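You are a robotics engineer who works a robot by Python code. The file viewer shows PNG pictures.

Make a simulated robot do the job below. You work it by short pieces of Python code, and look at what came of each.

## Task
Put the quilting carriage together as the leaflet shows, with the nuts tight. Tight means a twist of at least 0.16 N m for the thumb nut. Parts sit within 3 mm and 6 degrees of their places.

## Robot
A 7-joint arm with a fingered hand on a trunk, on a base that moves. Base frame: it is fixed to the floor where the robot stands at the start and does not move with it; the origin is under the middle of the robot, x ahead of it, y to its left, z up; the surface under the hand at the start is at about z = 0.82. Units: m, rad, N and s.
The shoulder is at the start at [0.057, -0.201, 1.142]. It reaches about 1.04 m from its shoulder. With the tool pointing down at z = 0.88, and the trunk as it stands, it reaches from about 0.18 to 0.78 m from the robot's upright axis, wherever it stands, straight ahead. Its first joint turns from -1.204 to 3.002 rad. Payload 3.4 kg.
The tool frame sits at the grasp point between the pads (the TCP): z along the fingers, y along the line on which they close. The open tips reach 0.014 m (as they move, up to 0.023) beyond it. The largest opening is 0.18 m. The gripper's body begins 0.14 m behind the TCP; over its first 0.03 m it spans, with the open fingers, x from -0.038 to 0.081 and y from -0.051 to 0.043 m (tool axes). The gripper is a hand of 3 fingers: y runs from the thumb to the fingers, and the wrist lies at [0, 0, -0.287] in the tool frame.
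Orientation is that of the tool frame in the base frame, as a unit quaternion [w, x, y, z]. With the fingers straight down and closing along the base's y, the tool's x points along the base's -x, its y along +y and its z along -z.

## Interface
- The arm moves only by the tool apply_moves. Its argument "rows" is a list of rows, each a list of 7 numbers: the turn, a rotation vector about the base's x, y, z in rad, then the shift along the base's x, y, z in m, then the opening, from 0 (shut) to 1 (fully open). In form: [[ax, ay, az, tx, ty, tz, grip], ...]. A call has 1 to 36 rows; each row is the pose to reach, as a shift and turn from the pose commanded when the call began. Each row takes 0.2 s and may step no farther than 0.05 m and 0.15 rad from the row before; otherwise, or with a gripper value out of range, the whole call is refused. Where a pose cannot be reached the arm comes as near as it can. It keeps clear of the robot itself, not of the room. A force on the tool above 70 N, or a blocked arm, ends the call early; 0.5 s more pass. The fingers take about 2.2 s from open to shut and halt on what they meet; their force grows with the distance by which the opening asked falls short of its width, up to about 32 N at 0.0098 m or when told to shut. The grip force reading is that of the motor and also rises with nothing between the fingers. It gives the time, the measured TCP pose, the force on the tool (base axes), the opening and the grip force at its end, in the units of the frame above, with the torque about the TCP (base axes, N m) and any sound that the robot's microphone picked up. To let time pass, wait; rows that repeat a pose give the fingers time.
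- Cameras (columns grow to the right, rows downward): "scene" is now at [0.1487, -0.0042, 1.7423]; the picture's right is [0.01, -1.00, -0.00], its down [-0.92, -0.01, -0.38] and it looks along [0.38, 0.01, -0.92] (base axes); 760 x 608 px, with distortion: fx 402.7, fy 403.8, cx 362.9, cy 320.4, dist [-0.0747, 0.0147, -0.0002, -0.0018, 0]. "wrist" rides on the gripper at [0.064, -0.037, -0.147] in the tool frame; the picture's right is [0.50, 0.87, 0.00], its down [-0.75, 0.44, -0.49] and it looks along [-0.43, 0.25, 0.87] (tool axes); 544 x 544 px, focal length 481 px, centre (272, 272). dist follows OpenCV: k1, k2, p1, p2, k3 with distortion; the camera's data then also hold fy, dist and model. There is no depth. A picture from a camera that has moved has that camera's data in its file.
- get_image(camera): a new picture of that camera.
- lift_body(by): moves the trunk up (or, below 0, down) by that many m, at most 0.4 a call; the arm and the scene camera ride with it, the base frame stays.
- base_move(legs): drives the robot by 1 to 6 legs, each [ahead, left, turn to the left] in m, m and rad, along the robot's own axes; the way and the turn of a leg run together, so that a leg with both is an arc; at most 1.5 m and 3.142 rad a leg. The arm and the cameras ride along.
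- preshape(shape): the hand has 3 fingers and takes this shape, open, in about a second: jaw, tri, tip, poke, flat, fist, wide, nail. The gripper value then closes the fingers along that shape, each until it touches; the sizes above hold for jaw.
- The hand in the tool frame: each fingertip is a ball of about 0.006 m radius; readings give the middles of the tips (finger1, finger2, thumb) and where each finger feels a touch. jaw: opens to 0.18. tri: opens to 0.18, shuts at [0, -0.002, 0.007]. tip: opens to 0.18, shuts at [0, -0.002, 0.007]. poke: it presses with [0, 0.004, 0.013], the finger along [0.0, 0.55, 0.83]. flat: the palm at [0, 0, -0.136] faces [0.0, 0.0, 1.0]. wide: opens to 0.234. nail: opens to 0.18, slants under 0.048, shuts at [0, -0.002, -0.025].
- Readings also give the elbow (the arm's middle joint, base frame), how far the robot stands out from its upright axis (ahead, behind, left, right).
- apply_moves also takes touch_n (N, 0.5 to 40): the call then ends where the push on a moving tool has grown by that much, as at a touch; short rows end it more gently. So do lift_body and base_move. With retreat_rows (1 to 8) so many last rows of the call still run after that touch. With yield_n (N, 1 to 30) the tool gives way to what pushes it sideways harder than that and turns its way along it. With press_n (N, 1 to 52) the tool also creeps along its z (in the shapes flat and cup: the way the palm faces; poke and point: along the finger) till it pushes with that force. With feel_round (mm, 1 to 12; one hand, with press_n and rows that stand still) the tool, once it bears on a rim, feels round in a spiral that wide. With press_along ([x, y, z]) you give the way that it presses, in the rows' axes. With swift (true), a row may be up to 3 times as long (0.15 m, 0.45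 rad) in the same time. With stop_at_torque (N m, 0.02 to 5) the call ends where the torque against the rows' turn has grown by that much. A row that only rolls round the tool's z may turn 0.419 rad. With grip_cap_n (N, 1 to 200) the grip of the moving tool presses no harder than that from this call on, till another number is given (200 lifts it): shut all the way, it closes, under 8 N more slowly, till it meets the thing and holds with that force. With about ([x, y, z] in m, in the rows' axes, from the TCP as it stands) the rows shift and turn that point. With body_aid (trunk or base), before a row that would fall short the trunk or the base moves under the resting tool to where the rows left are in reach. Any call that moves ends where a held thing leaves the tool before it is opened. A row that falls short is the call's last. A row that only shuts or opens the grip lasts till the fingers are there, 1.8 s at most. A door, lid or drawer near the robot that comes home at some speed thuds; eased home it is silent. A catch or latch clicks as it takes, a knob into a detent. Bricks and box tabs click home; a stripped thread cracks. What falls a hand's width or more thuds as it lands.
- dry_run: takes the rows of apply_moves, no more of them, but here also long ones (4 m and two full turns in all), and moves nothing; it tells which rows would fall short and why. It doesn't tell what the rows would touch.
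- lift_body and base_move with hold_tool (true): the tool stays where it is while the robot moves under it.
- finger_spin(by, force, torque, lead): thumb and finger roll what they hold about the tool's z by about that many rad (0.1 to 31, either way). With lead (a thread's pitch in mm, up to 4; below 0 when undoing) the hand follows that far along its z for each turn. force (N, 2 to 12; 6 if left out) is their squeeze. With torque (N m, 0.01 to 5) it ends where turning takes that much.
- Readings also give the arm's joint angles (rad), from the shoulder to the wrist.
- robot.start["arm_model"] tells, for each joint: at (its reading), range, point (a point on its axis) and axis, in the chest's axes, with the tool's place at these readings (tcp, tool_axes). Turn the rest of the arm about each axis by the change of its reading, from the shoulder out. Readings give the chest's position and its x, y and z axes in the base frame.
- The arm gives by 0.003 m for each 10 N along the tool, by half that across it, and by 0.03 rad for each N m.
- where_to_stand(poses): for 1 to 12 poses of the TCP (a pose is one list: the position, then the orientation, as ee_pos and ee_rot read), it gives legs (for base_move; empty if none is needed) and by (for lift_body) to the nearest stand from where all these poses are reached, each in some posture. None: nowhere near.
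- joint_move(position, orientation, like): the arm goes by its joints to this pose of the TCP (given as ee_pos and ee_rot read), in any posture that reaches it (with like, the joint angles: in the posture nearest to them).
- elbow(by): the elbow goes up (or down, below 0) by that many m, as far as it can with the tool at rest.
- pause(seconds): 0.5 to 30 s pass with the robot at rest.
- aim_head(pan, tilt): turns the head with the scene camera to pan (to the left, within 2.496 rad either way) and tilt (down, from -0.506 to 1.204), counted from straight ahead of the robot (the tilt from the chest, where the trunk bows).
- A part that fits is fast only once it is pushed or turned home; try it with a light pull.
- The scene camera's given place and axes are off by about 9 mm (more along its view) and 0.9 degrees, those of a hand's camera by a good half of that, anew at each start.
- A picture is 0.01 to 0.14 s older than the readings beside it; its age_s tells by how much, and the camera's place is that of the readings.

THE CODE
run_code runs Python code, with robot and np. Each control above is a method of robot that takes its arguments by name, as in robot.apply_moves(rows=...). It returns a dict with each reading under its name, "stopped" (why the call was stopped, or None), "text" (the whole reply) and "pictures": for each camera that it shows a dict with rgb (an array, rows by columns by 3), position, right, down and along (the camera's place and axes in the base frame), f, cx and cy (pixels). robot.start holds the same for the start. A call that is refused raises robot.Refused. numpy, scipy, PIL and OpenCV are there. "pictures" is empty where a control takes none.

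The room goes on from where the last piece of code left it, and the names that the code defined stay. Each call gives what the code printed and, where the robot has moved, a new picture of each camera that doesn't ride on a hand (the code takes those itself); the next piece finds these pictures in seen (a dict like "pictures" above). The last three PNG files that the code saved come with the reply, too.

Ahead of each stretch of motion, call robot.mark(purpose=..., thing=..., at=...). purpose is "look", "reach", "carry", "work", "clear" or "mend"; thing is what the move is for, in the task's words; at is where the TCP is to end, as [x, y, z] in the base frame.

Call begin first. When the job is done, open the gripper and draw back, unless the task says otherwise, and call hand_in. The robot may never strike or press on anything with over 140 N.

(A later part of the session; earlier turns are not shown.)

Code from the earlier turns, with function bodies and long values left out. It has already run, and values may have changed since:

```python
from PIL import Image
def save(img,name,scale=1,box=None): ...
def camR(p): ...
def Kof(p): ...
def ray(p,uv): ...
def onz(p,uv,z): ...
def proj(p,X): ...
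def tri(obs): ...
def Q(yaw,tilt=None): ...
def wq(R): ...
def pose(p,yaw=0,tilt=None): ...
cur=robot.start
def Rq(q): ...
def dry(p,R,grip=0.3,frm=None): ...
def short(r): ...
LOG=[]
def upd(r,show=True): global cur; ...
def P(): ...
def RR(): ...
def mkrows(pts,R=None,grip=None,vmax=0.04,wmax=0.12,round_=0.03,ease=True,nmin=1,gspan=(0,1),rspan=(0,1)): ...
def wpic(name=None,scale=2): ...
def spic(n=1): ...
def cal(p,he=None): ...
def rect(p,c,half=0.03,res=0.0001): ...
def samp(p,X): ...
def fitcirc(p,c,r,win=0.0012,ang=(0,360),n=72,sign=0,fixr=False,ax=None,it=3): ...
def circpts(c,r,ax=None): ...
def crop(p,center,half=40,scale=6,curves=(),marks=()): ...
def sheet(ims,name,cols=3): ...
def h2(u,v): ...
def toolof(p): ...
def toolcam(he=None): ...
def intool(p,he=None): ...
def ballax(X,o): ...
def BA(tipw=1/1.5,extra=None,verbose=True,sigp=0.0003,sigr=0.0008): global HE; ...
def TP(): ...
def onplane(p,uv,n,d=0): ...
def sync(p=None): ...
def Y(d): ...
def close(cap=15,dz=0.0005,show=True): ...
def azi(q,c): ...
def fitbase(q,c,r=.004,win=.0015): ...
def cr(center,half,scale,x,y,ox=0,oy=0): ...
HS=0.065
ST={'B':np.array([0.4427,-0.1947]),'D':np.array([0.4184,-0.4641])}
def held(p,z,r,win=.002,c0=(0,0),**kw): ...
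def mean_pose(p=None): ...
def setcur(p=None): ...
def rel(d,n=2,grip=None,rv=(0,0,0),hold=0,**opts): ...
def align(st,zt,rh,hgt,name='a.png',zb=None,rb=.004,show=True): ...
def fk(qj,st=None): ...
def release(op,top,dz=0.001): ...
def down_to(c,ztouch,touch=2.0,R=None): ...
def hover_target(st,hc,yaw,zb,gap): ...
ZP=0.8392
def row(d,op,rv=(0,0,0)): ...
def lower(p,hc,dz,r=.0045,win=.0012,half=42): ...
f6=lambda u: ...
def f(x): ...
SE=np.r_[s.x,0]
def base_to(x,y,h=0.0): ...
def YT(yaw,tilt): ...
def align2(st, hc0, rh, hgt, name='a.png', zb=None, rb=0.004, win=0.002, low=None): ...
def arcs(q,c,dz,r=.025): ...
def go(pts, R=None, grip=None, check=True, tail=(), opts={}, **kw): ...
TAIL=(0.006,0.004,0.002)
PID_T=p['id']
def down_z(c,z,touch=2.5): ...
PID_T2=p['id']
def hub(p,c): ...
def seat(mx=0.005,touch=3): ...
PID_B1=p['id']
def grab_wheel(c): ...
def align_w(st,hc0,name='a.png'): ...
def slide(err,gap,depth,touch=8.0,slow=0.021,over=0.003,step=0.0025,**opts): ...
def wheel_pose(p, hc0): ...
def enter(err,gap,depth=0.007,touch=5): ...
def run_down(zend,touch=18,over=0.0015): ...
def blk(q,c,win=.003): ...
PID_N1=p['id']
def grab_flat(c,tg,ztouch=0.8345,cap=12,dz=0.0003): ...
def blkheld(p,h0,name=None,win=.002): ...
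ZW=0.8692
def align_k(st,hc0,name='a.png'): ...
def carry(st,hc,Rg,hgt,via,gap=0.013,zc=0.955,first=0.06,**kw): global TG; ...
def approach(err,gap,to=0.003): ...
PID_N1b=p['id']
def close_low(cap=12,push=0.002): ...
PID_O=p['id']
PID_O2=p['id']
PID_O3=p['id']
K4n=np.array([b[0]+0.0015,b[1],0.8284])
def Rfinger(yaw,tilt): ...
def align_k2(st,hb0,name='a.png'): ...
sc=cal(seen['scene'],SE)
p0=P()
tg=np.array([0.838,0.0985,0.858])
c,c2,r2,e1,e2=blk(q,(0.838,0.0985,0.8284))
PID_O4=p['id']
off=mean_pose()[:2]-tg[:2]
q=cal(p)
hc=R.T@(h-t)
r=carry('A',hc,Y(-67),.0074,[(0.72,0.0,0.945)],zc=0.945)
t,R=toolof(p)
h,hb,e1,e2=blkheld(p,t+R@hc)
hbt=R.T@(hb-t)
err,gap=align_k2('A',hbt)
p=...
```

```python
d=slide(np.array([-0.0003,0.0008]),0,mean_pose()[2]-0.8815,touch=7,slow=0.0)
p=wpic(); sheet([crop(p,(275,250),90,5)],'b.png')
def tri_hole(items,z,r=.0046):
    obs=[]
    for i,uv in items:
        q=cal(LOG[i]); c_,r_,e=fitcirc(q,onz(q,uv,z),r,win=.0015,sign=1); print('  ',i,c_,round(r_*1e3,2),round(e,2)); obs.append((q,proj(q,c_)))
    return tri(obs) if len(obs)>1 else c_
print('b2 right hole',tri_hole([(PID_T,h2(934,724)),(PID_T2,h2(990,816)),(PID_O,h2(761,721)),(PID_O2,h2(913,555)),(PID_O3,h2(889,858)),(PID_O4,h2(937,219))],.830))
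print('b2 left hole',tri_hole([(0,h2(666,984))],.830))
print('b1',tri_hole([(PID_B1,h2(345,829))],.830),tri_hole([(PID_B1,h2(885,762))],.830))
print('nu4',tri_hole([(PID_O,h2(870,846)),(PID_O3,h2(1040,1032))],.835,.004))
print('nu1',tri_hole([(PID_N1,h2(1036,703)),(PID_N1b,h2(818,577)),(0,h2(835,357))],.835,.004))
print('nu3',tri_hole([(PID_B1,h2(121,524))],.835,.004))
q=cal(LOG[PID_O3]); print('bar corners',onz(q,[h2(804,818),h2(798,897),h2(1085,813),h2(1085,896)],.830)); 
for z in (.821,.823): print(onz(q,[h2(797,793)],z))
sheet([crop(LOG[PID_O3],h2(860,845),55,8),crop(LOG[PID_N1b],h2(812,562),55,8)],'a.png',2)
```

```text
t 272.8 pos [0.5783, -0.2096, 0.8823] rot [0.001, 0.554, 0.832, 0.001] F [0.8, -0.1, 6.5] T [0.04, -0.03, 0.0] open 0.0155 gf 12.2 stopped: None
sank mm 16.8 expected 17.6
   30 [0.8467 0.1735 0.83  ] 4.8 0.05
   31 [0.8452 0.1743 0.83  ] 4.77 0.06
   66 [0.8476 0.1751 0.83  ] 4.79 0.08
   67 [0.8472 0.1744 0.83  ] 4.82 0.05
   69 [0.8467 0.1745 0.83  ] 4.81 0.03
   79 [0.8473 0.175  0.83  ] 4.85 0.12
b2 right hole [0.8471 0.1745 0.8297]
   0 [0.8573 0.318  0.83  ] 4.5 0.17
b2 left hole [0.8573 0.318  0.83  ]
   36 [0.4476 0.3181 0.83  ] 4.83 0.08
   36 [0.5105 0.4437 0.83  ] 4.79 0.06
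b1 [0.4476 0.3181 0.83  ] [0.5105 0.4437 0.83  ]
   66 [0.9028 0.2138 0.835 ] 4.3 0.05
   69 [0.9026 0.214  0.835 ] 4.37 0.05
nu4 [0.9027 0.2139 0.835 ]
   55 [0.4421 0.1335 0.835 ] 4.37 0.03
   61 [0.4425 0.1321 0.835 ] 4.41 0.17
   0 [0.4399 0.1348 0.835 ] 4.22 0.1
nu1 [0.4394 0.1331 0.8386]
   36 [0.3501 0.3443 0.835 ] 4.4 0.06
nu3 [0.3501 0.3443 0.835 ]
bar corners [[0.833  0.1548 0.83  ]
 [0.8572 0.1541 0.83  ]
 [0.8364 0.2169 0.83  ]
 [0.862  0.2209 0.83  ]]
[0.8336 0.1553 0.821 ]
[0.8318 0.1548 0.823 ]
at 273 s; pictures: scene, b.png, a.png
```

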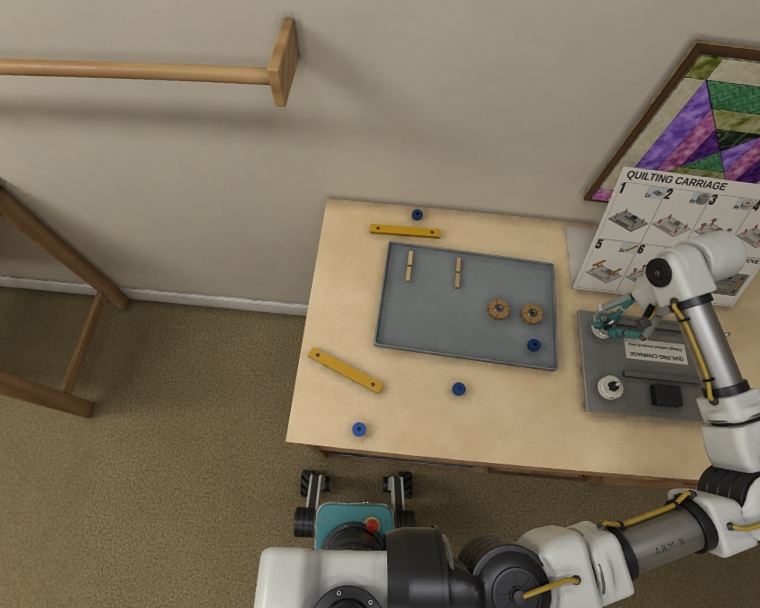

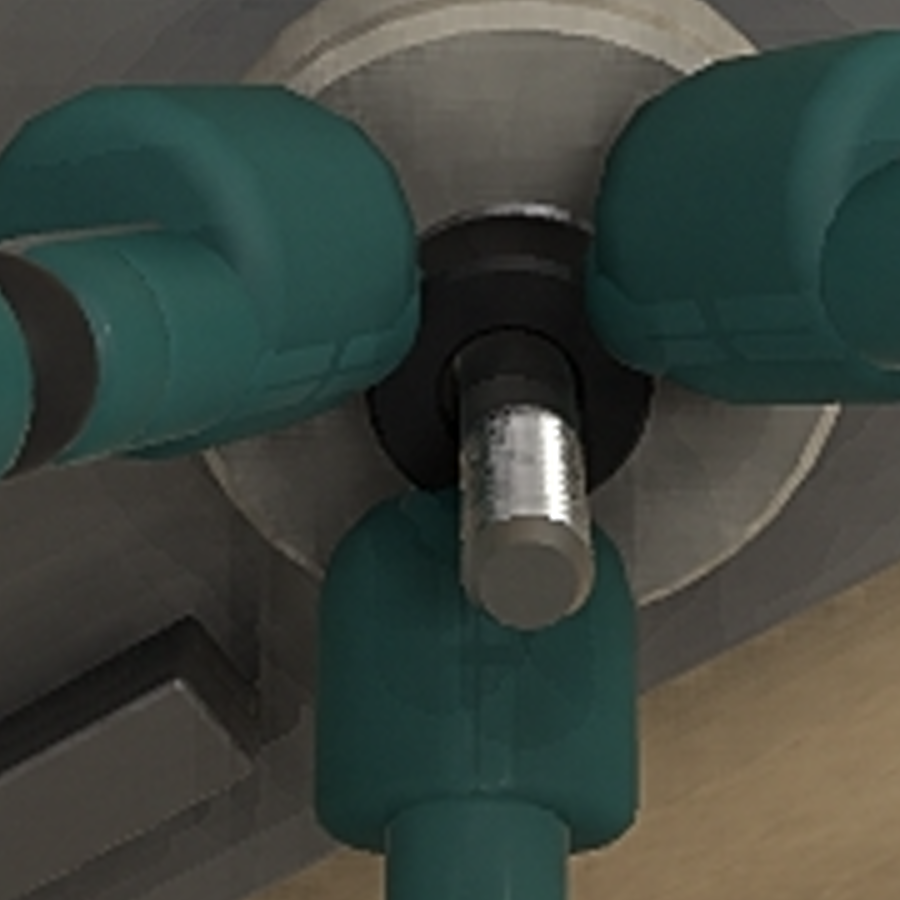

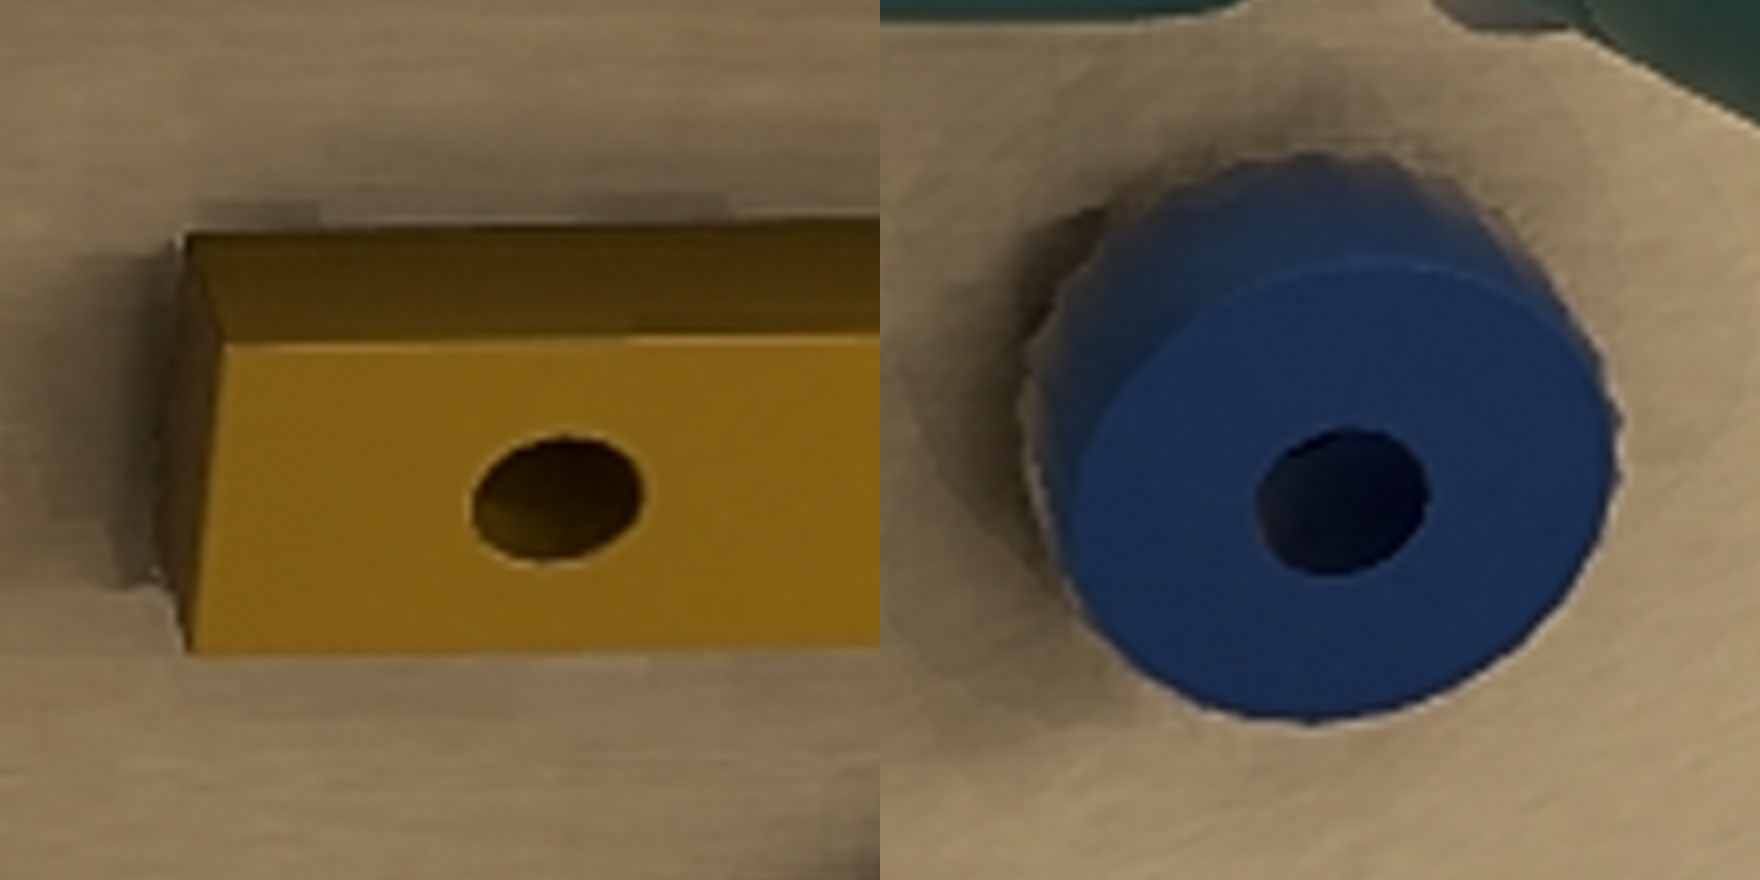

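```python
sc=cal(spic(3),SE); print(onz(sc,[(377.5,229),(432,232.5)],.830))
H2R=np.array([0.8471,0.1745,0.830]); ub=np.array([np.cos(np.radians(86.6)),np.sin(np.radians(86.6)),0]); B2C=H2R+ub*0.07; print(B2C)
for tilt in (0,2,3):
    print(tilt,short(dry((0.858,0.249,0.835),YT(-93.4,tilt))))
print(short(dry((0.845,0.245,0.835),YT(86.6,0))))
for tilt in (8,10,12): print('nut',tilt,short(dry((0.902,0.214,0.838),YT(-95,tilt))))
print(cur['chest position'],cur['joint angles'])
```

```text
[[0.8539 0.3144 0.83  ]
 [0.8488 0.1726 0.83  ]]
[0.8513 0.2444 0.83  ]
0 every row is in reach
2 every row is in reach
3 every row is in reach
every row is in reach
nut 8 every row is in reach
nut 10 every row is in reach
nut 12 every row is in reach
[0.0986, 0.3512, 1.0941] [1.817, 1.396, -1.417, 1.705, 1.6, -1.77, -0.084]
at 273 s; pictures: scene
```

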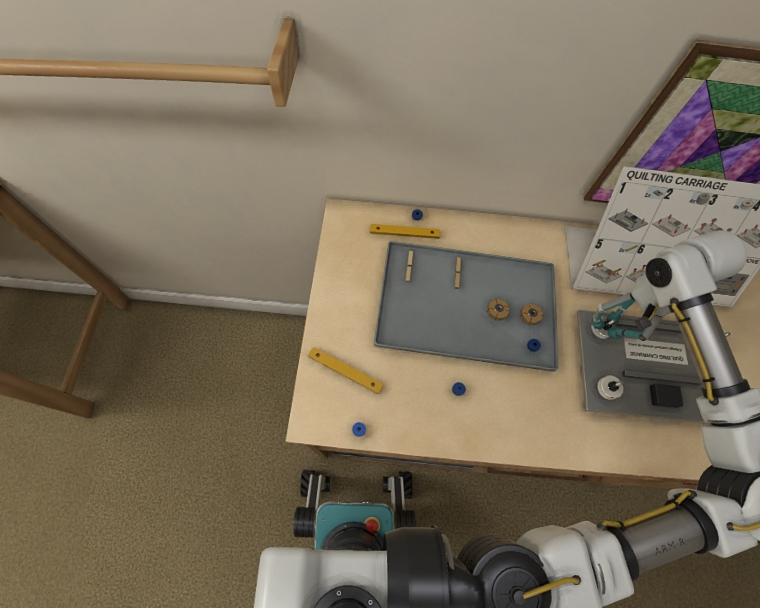

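```python
robot.mark(purpose='clear',thing='black spacer',at=[0.579,-0.209,0.94])
release(0.034,None,dz=0.003)
Rb=Y(-93.4); gp=B2C+ub*0.003+Rb.apply([0,0.0065,0]); tg=np.r_[gp[:2],0.862]; print(tg)
robot.mark(purpose='reach',thing='yellow bar',at=[float(gp[0]),float(gp[1]),0.8345])
p0=P()
r=go([(p0[0],p0[1],0.95),(0.70,0.03,0.945),(0.845,0.235,0.905),tg],Rb,grip=0.046/0.18,round_=0.03,vmax=0.047,tail=TAIL,rspan=(0.15,0.9),gspan=(0.2,0.7))
print(r['stands out'],r['joint angles'])
p=wpic('c.png'); q=cal(p)
Image.fromarray(rect(q,B2C,0.1,0.0002)).save('a.png')
```

```text
t 273.8 pos [0.5781, -0.2103, 0.8812] rot [0.0, 0.554, 0.832, 0.001] F [0.0, -0.3, 0.2] T [-0.03, 0.03, 0.02] open 0.0328 gf 0.1 stopped: None
[0.8579 0.247  0.862 ]
t 277.9 pos [0.8612, 0.248, 0.8626] rot [-0.003, 0.726, 0.688, -0.002] F [-0.2, 0.3, 0.9] T [0.0, 0.02, -0.02] open 0.0436 gf 0.0 stopped: None
   off target mm [3.2821 1.014  0.6   ]
[0.875, 0.282, 0.267, 0.27] [1.82, 0.051, -1.464, 0.546, 1.508, -1.681, 0.548]
at 278 s; pictures: scene, c.png, a.png
```

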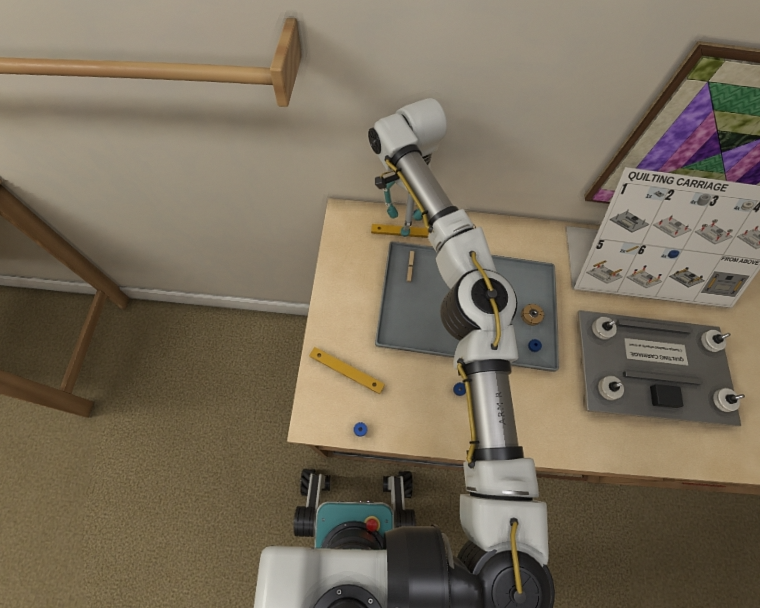

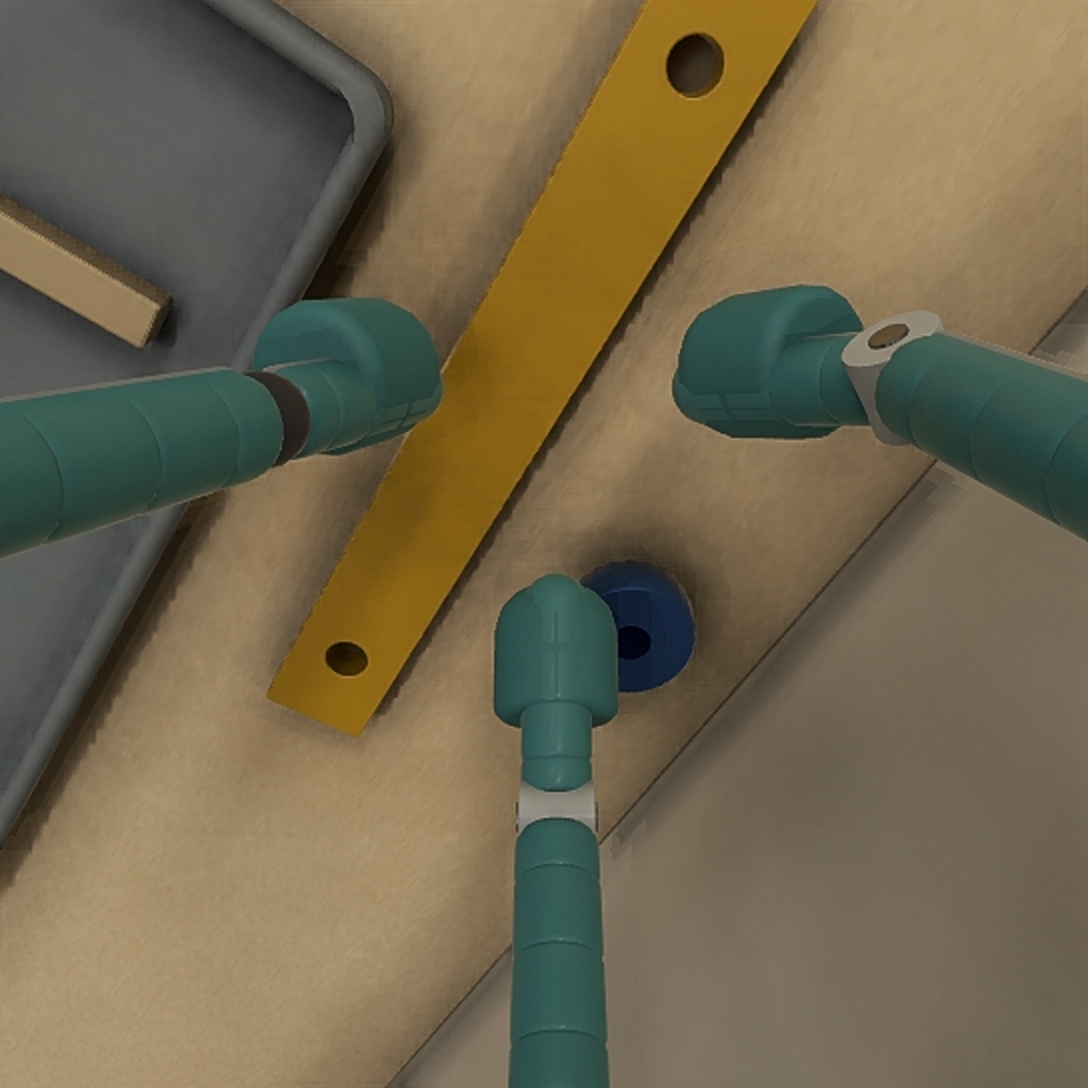

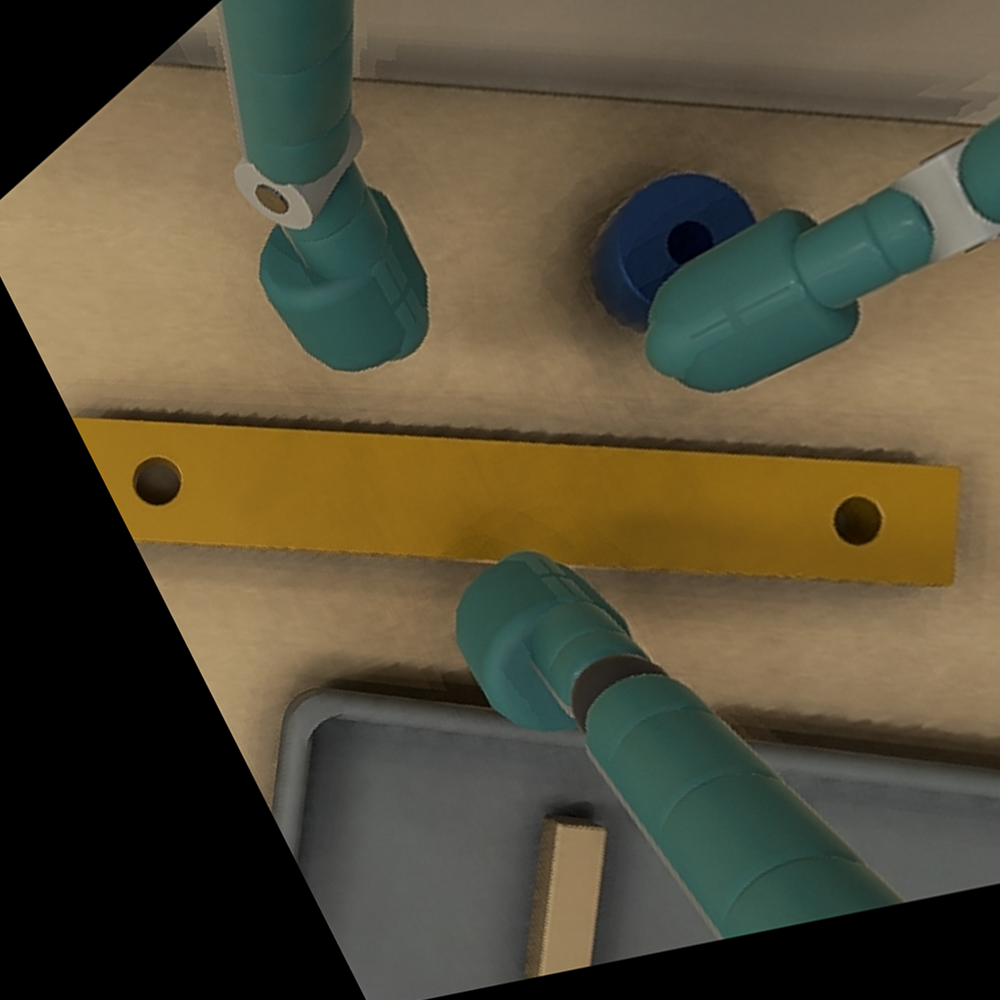

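```python
def barfit(p,g1,g2,win=.002):
    q=cal(p); a,r1,e1=fitcirc(q,g1,.0048,win=win,sign=1); b,r2,e2=fitcirc(q,g2,.0048,win=win,sign=1)
    print('holes',a,b,'r',round(r1*1e3,2),round(r2*1e3,2),'e',round(e1,2),round(e2,2),'dist',round(np.linalg.norm(a-b)*1e3,2),'dir',np.degrees(np.arctan2(*(a-b)[[1,0]])))
    return a,b
a,b=barfit(p,onz(q,h2(695,65),.830),onz(q,h2(346,659),.830))
yaw=np.degrees(np.arctan2(*(a-b)[[1,0]]))-180; Rb=Y(yaw)
gp=(a+b)/2+(a-b)/0.14*0.003+Rb.apply([0,0.0068,0]); off=mean_pose()[:2]-tg[:2]; print(gp,off,toolof(p)[0])
setcur(); r=down_to(gp[:2]+0.6*off,0.8345,R=Rb); print(r['fingertips'],r.get('touch'))
p=wpic('c.png'); t,R=toolof(p); a,b=barfit(p,a,b); print(R.T@(a-t)*1e3,R.T@(b-t)*1e3)
```

```text
holes [0.855  0.3129 0.83  ] [0.8471 0.1728 0.83  ] r 4.82 4.77 e 0.08 0.03 dist 140.36 dir 86.75597803235108
[0.858  0.2455 0.83  ] [0.0041 0.0007] [0.8628 0.2474 0.862 ]
t 280.3 pos [0.8579, 0.2471, 0.8337] rot [0.0, 0.729, 0.685, 0.001] F [0.4, 1.0, 0.9] T [-0.03, -0.01, 0.0] open 0.0443 gf 0.0 stopped: stopped in row 8: the force on the tool changed by as much as was asked; the commanded pose now lies on the row's line, as far along as the tool got
[[0.0248, 0.0145, 0.0082], [-0.025, 0.0152, 0.0072], [0.0001, -0.0286, 0.0082]] [[0.026, 0.0149, 0.0148], [-0.0265, 0.0146, 0.0144], None]
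holes [0.8545 0.3125 0.83  ] [0.8469 0.1721 0.83  ] r 4.81 4.81 e 0.01 0.05 dist 140.57 dir 86.91866910094676
[67.1922 -7.0911  4.4261] [-73.371   -6.0142   4.1321]
at 280 s; pictures: scene, c.png
```

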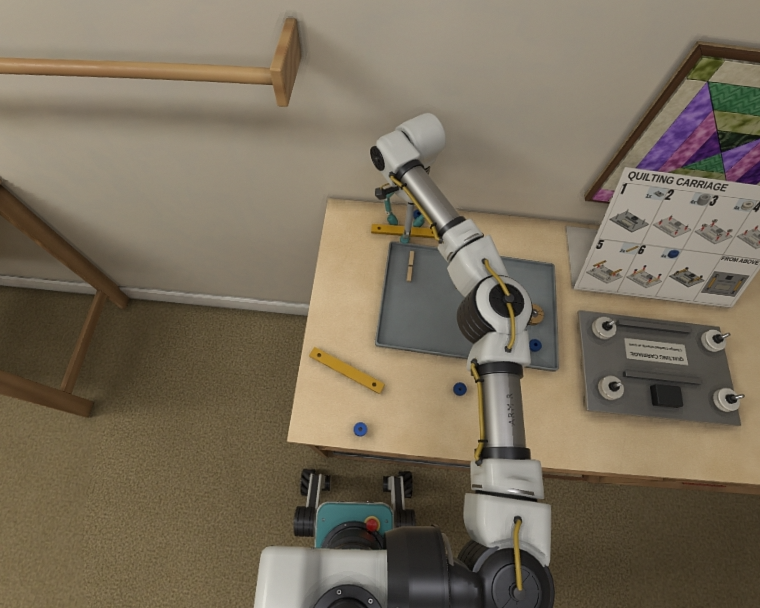

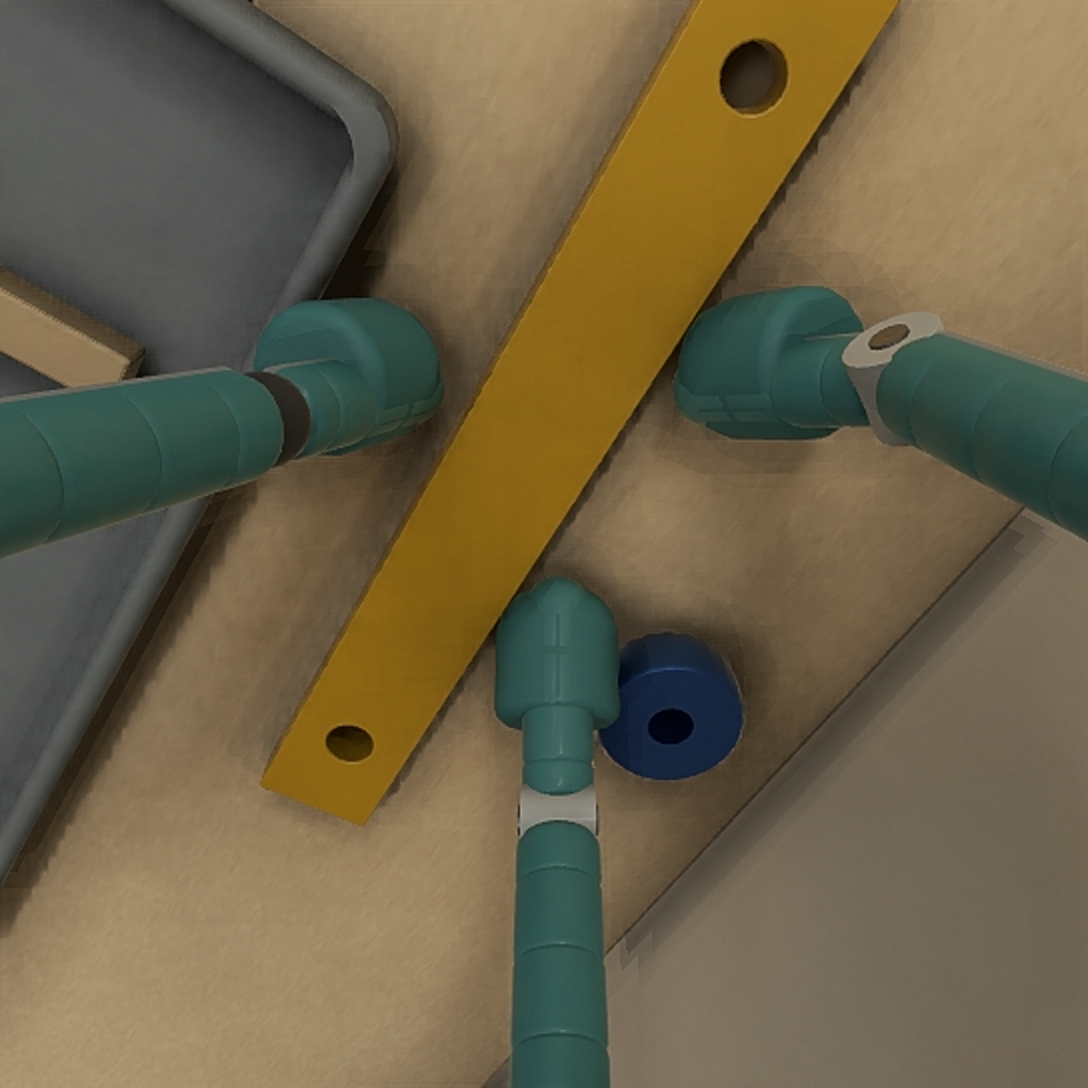

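```python
print(cur['text'])
p=wpic('w.png')
s=robot.get_image(camera='scene')['pictures']['scene']; save(s['rgb'],'s.png',2)
```

```text
t: 280.3
ee_pos: [0.8579, 0.2471, 0.8337]
ee_rot: [0.0, 0.729, 0.685, 0.001]
force: [0.4, 1.0, 0.9]
wrist_torque: [-0.03, -0.01, 0.0]
opening: 0.0443
grip_force: 0.0
shape: tip
fingertips: [[0.0248, 0.0145, 0.0082], [-0.025, 0.0152, 0.0072], [0.0001, -0.0286, 0.0082]]
touch: [[0.026, 0.0149, 0.0148], [-0.0265, 0.0146, 0.0144], -]
joint angles: [1.772, 0.133, -1.454, 0.716, 1.485, -1.649, 0.641]
elbow: [0.5026, 0.1402, 1.099]
joints allow a turn about the tool's z of: [2.443, -3.491]
trunk travel left (down, up): [-0.201, 0.341]
robot x, y, heading: [0.0387, 0.3566, 0.002]
stands out: [0.868, 0.282, 0.267, 0.3]
chest position: [0.1013, 0.3547, 1.0951]
chest axes: [[0.981, 0.0, -0.1942], [0.0005, 1.0, 0.0025], [0.1942, -0.0026, 0.981]]
head pan, tilt: [0.014, 1.175]
stopped in row 8: the force on the tool changed by as much as was asked; the commanded pose now lies on the row's line, as far along as the tool got
at 280 s; pictures: w.png, s.png
```

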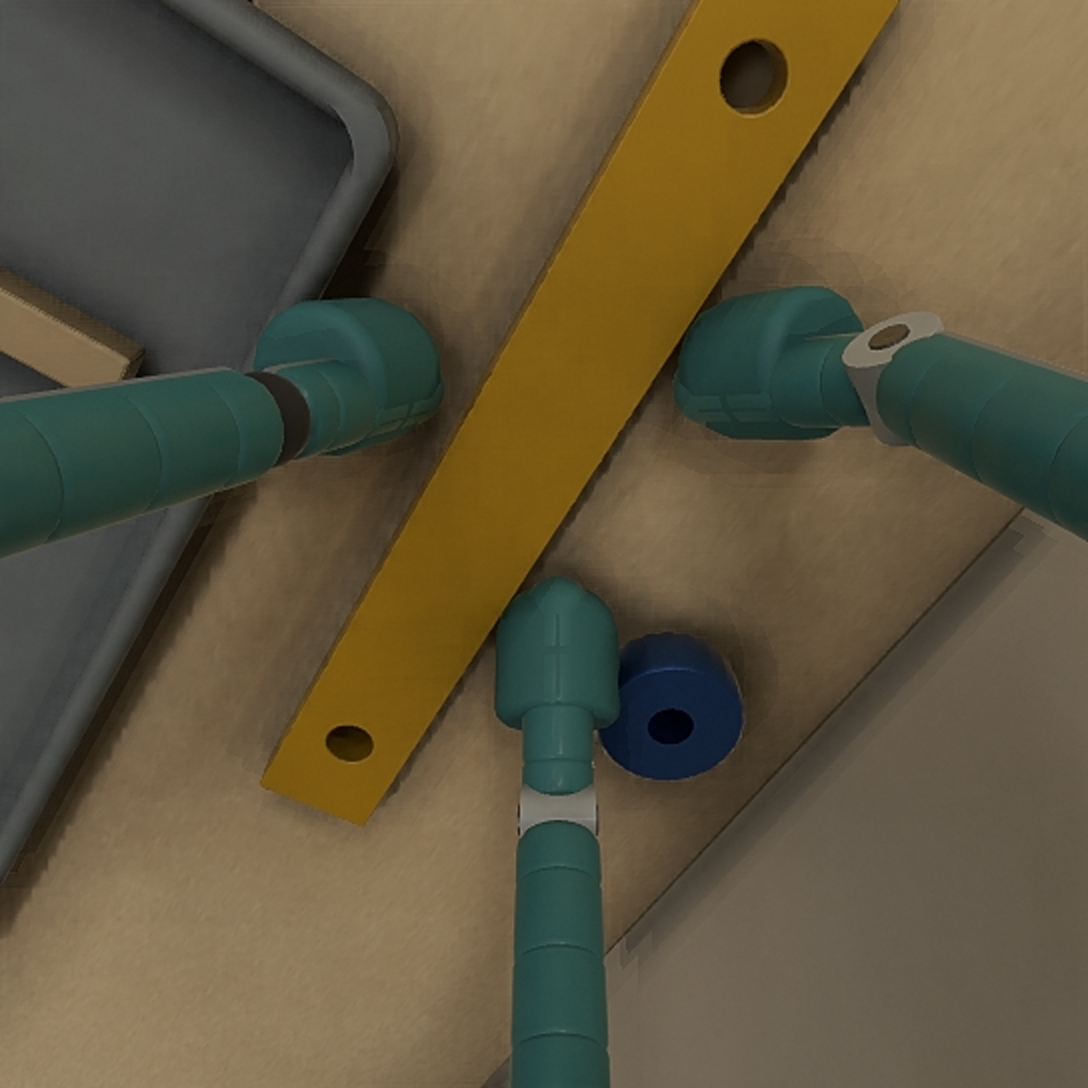

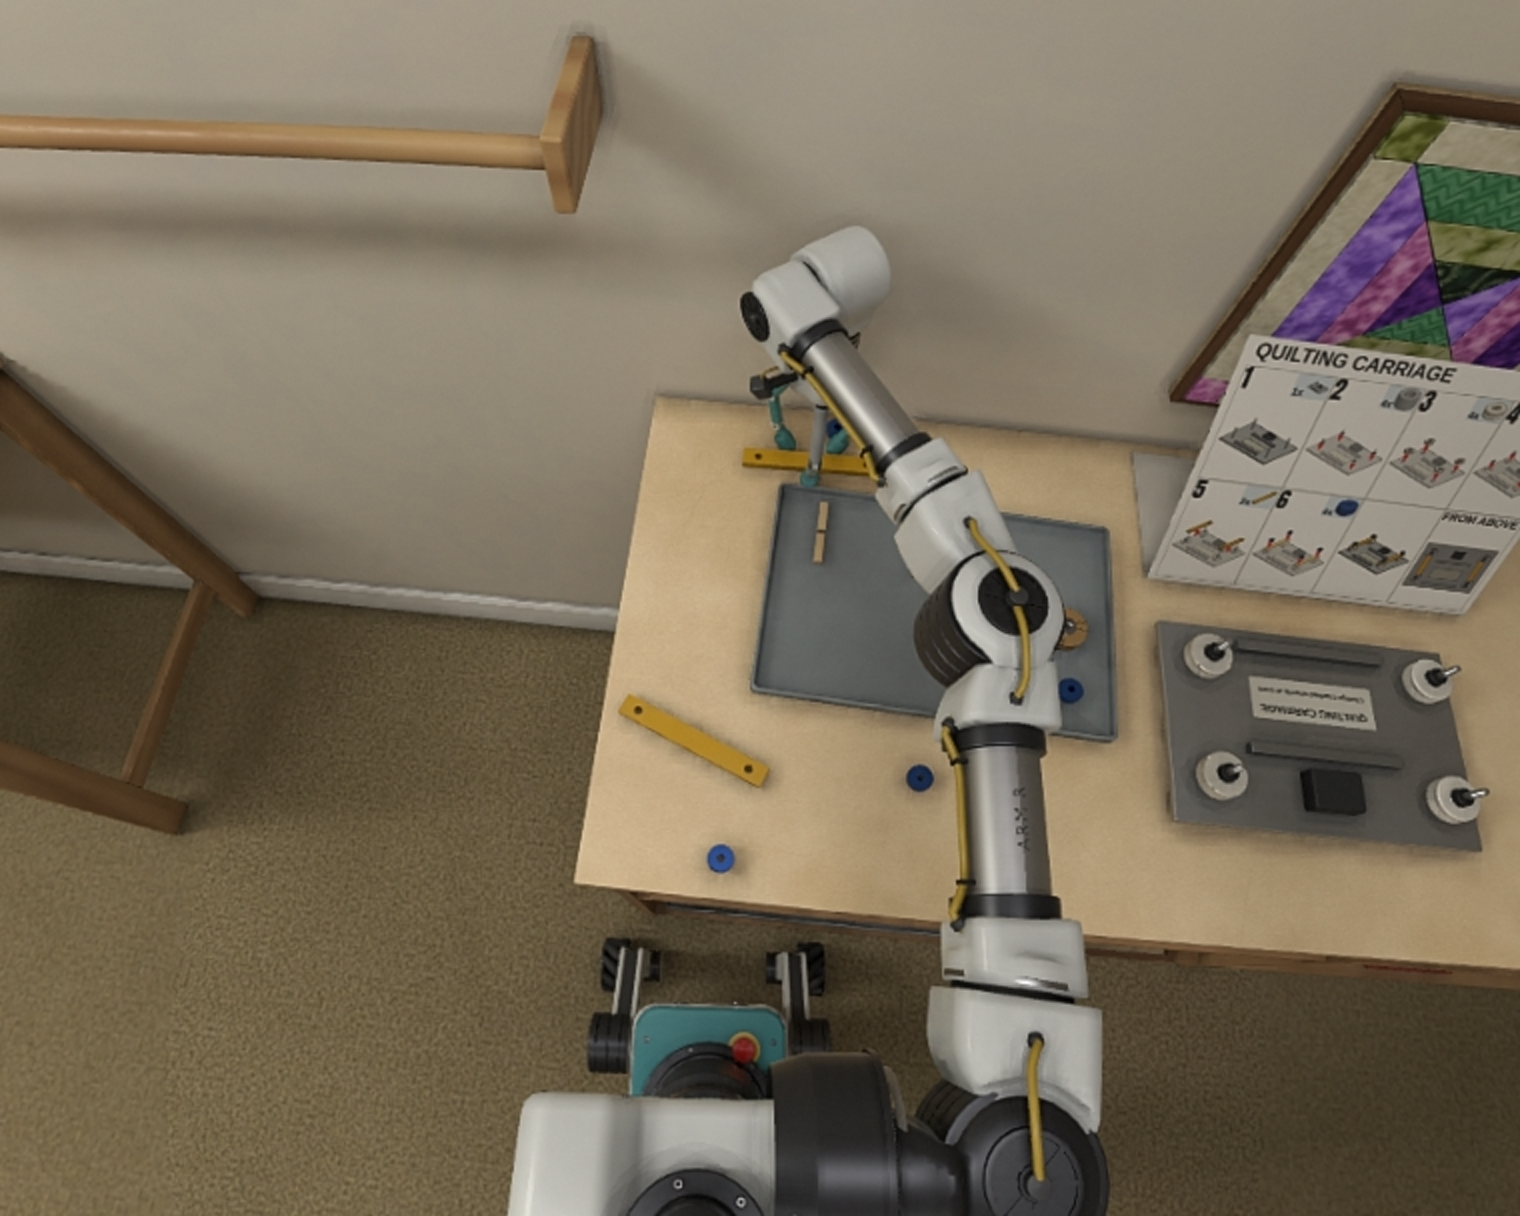

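```python
close_low(cap=15,push=0.001)
p=wpic('w.png')
t,R=toolof(p)
a2,b2_=barfit(p,a,b,win=.003)
print(R.T@(a2-t)*1e3,R.T@(b2_-t)*1e3)
```

```text
t 281.6 pos [0.8584, 0.2442, 0.8362] rot [0.0, 0.729, 0.685, 0.001] F [0.6, -1.3, 2.7] T [-0.08, -0.08, 0.03] open 0.0293 gf 0.1 stopped: None
[[0.0191, 0.0108, 0.0075], [-0.0143, 0.0101, 0.0075], [-0.0003, -0.0242, 0.008]] [None, [-0.0159, 0.0083, 0.0127], [-0.0004, -0.019, 0.0081]]
t 282.6 pos [0.8572, 0.2464, 0.8357] rot [0.004, 0.729, 0.685, 0.002] F [1.4, -1.2, 3.9] T [-0.06, -0.04, -0.02] open 0.0262 gf 0.1 stopped: None
[[0.0191, 0.0108, 0.0075], [-0.0106, 0.0083, 0.0087], [0.0001, -0.0246, 0.0083]] [None, [-0.0111, 0.0048, 0.0139], [-0.0004, -0.0203, 0.0078]]
holes [0.8542 0.3143 0.83  ] [0.8462 0.1735 0.83  ] r 4.82 4.83 e 0.14 0.18 dist 141.05 dir 86.71326575188269
[69.0307 -8.5805  5.4769] [-72.0168  -8.0062   5.9401]
at 283 s; pictures: scene, w.png
```

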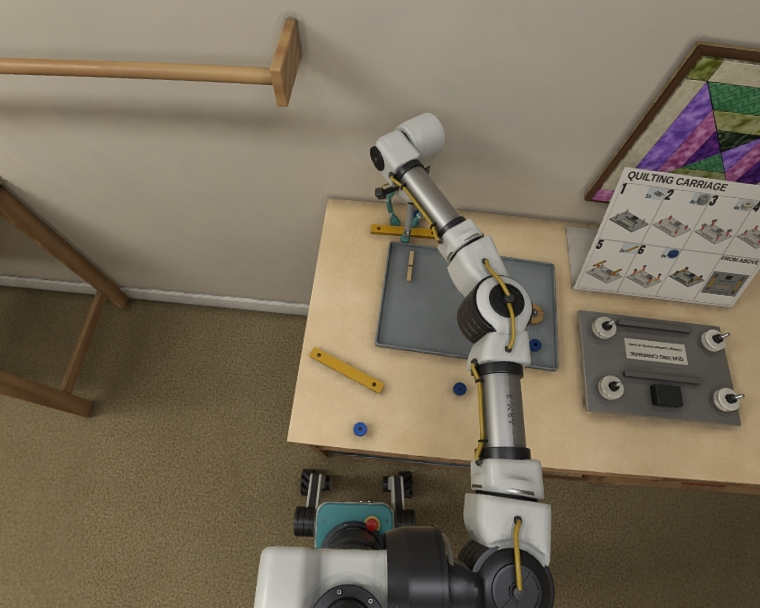

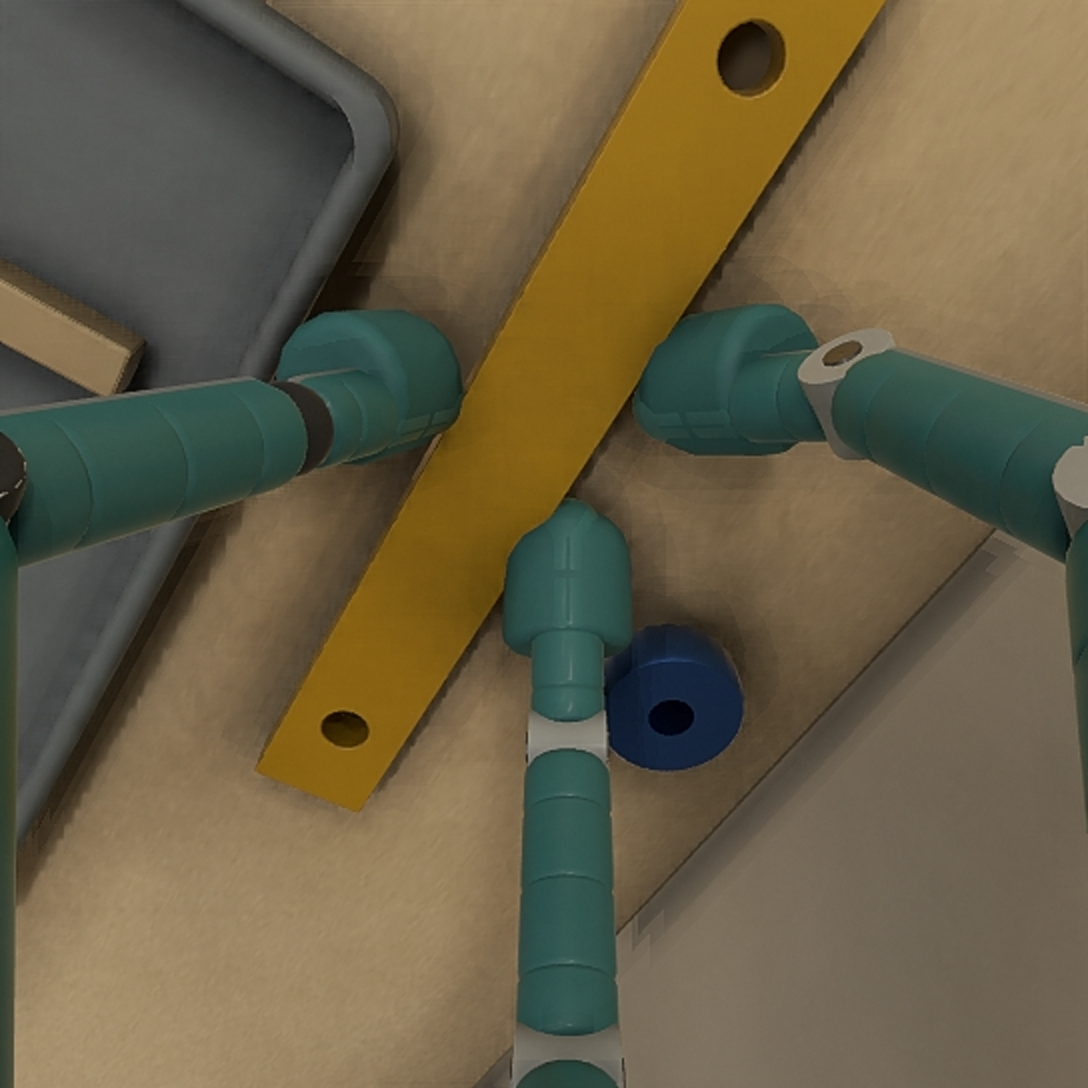

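```python
r=upd(robot.apply_moves(rows=[[0,0,0,0,0,0,0.0]]*3,grip_cap_n=15)); print(r['fingertips'],r.get('touch')); print(r['text'][:300])
p=wpic('w.png')
t,R=toolof(p)
a2,b2_=barfit(p,a2,b2_,win=.003)
print(R.T@(a2-t)*1e3,R.T@(b2_-t)*1e3)
```

```text
t 284.8 pos [0.8559, 0.2446, 0.8345] rot [0.001, 0.729, 0.685, 0.001] F [1.1, -0.1, 2.4] T [0.05, 0.04, -0.02] open 0.0246 gf 15.0 stopped: None
[[0.0087, 0.0058, 0.0041], [-0.0004, 0.0062, 0.0057], [0.0001, -0.0248, 0.0073]] [[0.0074, 0.003, 0.0052], [0.0004, 0.0038, 0.0071], [-0.0004, -0.0218, 0.0068]]
t: 284.8
ee_pos: [0.8559, 0.2446, 0.8345]
ee_rot: [0.001, 0.729, 0.685, 0.001]
force: [1.1, -0.1, 2.4]
mean force: [0.55, -0.79, 2.26]
wrist_torque: [0.05, 0.04, -0.02]
opening: 0.0246
grip_force: 15.0
shape: tip
fingertips: [[0.0087, 0.0058, 0.0041], [-0.0004, 0.0062, 0.0057], [0.0001, -0.0248, 0.0
holes [0.8546 0.3146 0.83  ] [0.8488 0.1767 0.83  ] r 5.1 4.85 e 1.02 0.17 dist 138.04 dir 87.60641325273183
[68.1991 -6.3292  3.3849] [-69.8104  -3.3973   3.4287]
at 285 s; pictures: scene, w.png
```

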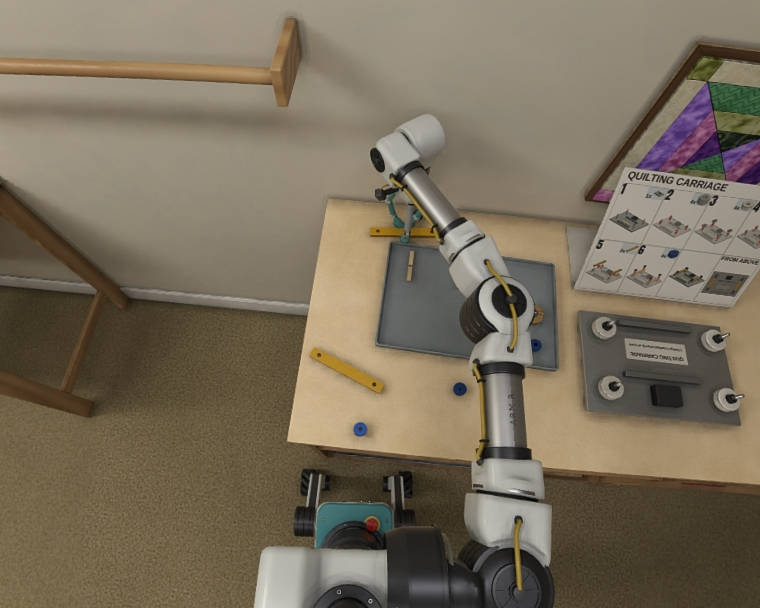

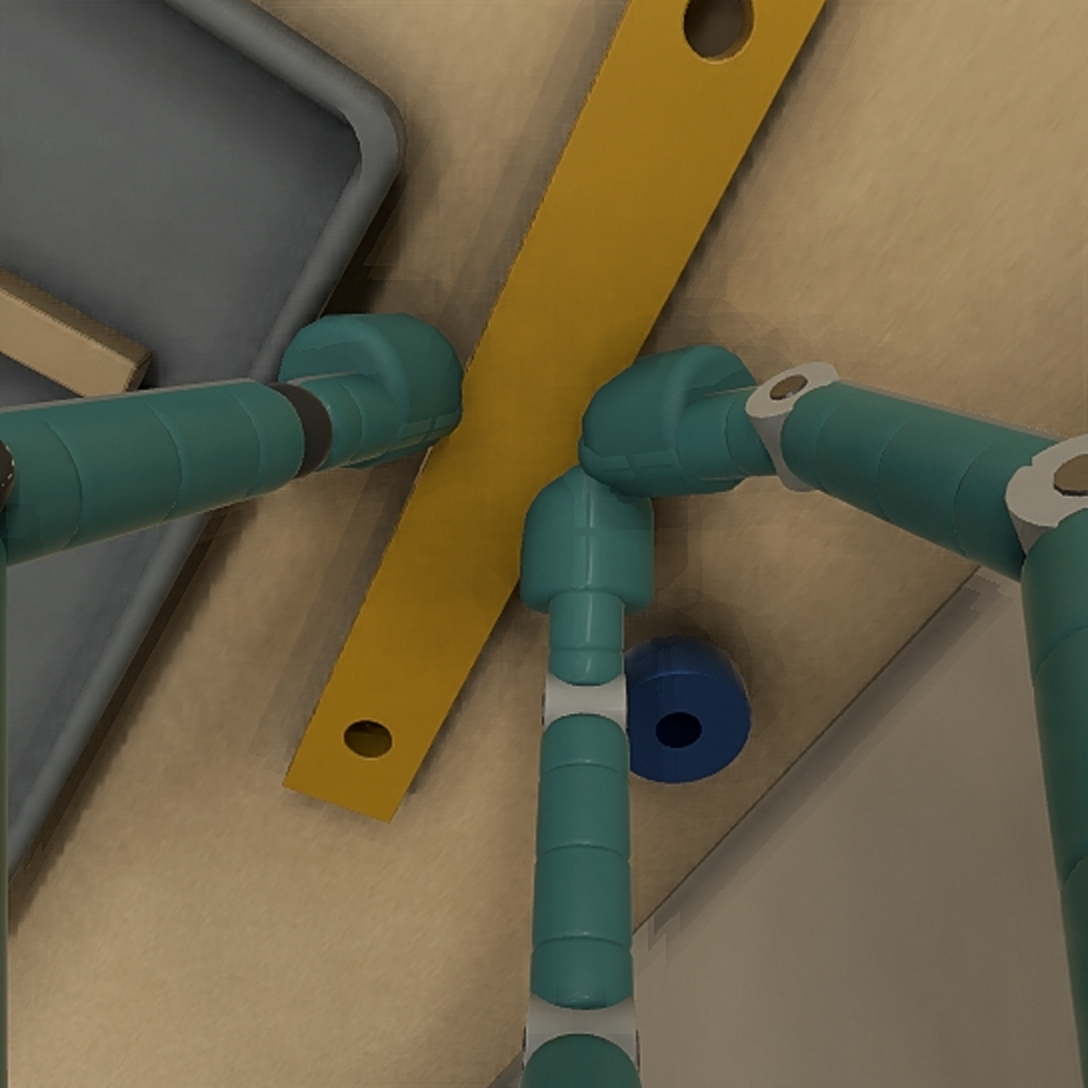

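```python
robot.mark(purpose='carry',thing='yellow bar',at=[0.512,-0.195,0.892])
setcur()
r=upd(robot.apply_moves(rows=[[0,0,0,0,0,0.004,0],[0,0,0,0,0,0.010,0],[0,0,0,-0.002,0,0.018,0]])); print(r['fingertips'],r.get('touch'))
p=wpic('w.png')
```

```text
t 286.2 pos [0.8548, 0.245, 0.851] rot [0.001, 0.729, 0.685, 0.001] F [0.2, 0.2, -0.7] T [-0.01, -0.02, 0.0] open 0.0251 gf 14.8 stopped: None
[[0.0089, 0.004, 0.0041], [0.0002, 0.0045, 0.0057], [-0.0001, -0.0257, 0.0072]] [[0.0079, 0.0022, 0.0049], [-0.0002, 0.0019, 0.0082], [0.0, -0.0235, 0.0065]]
at 286 s; pictures: scene, w.png
```

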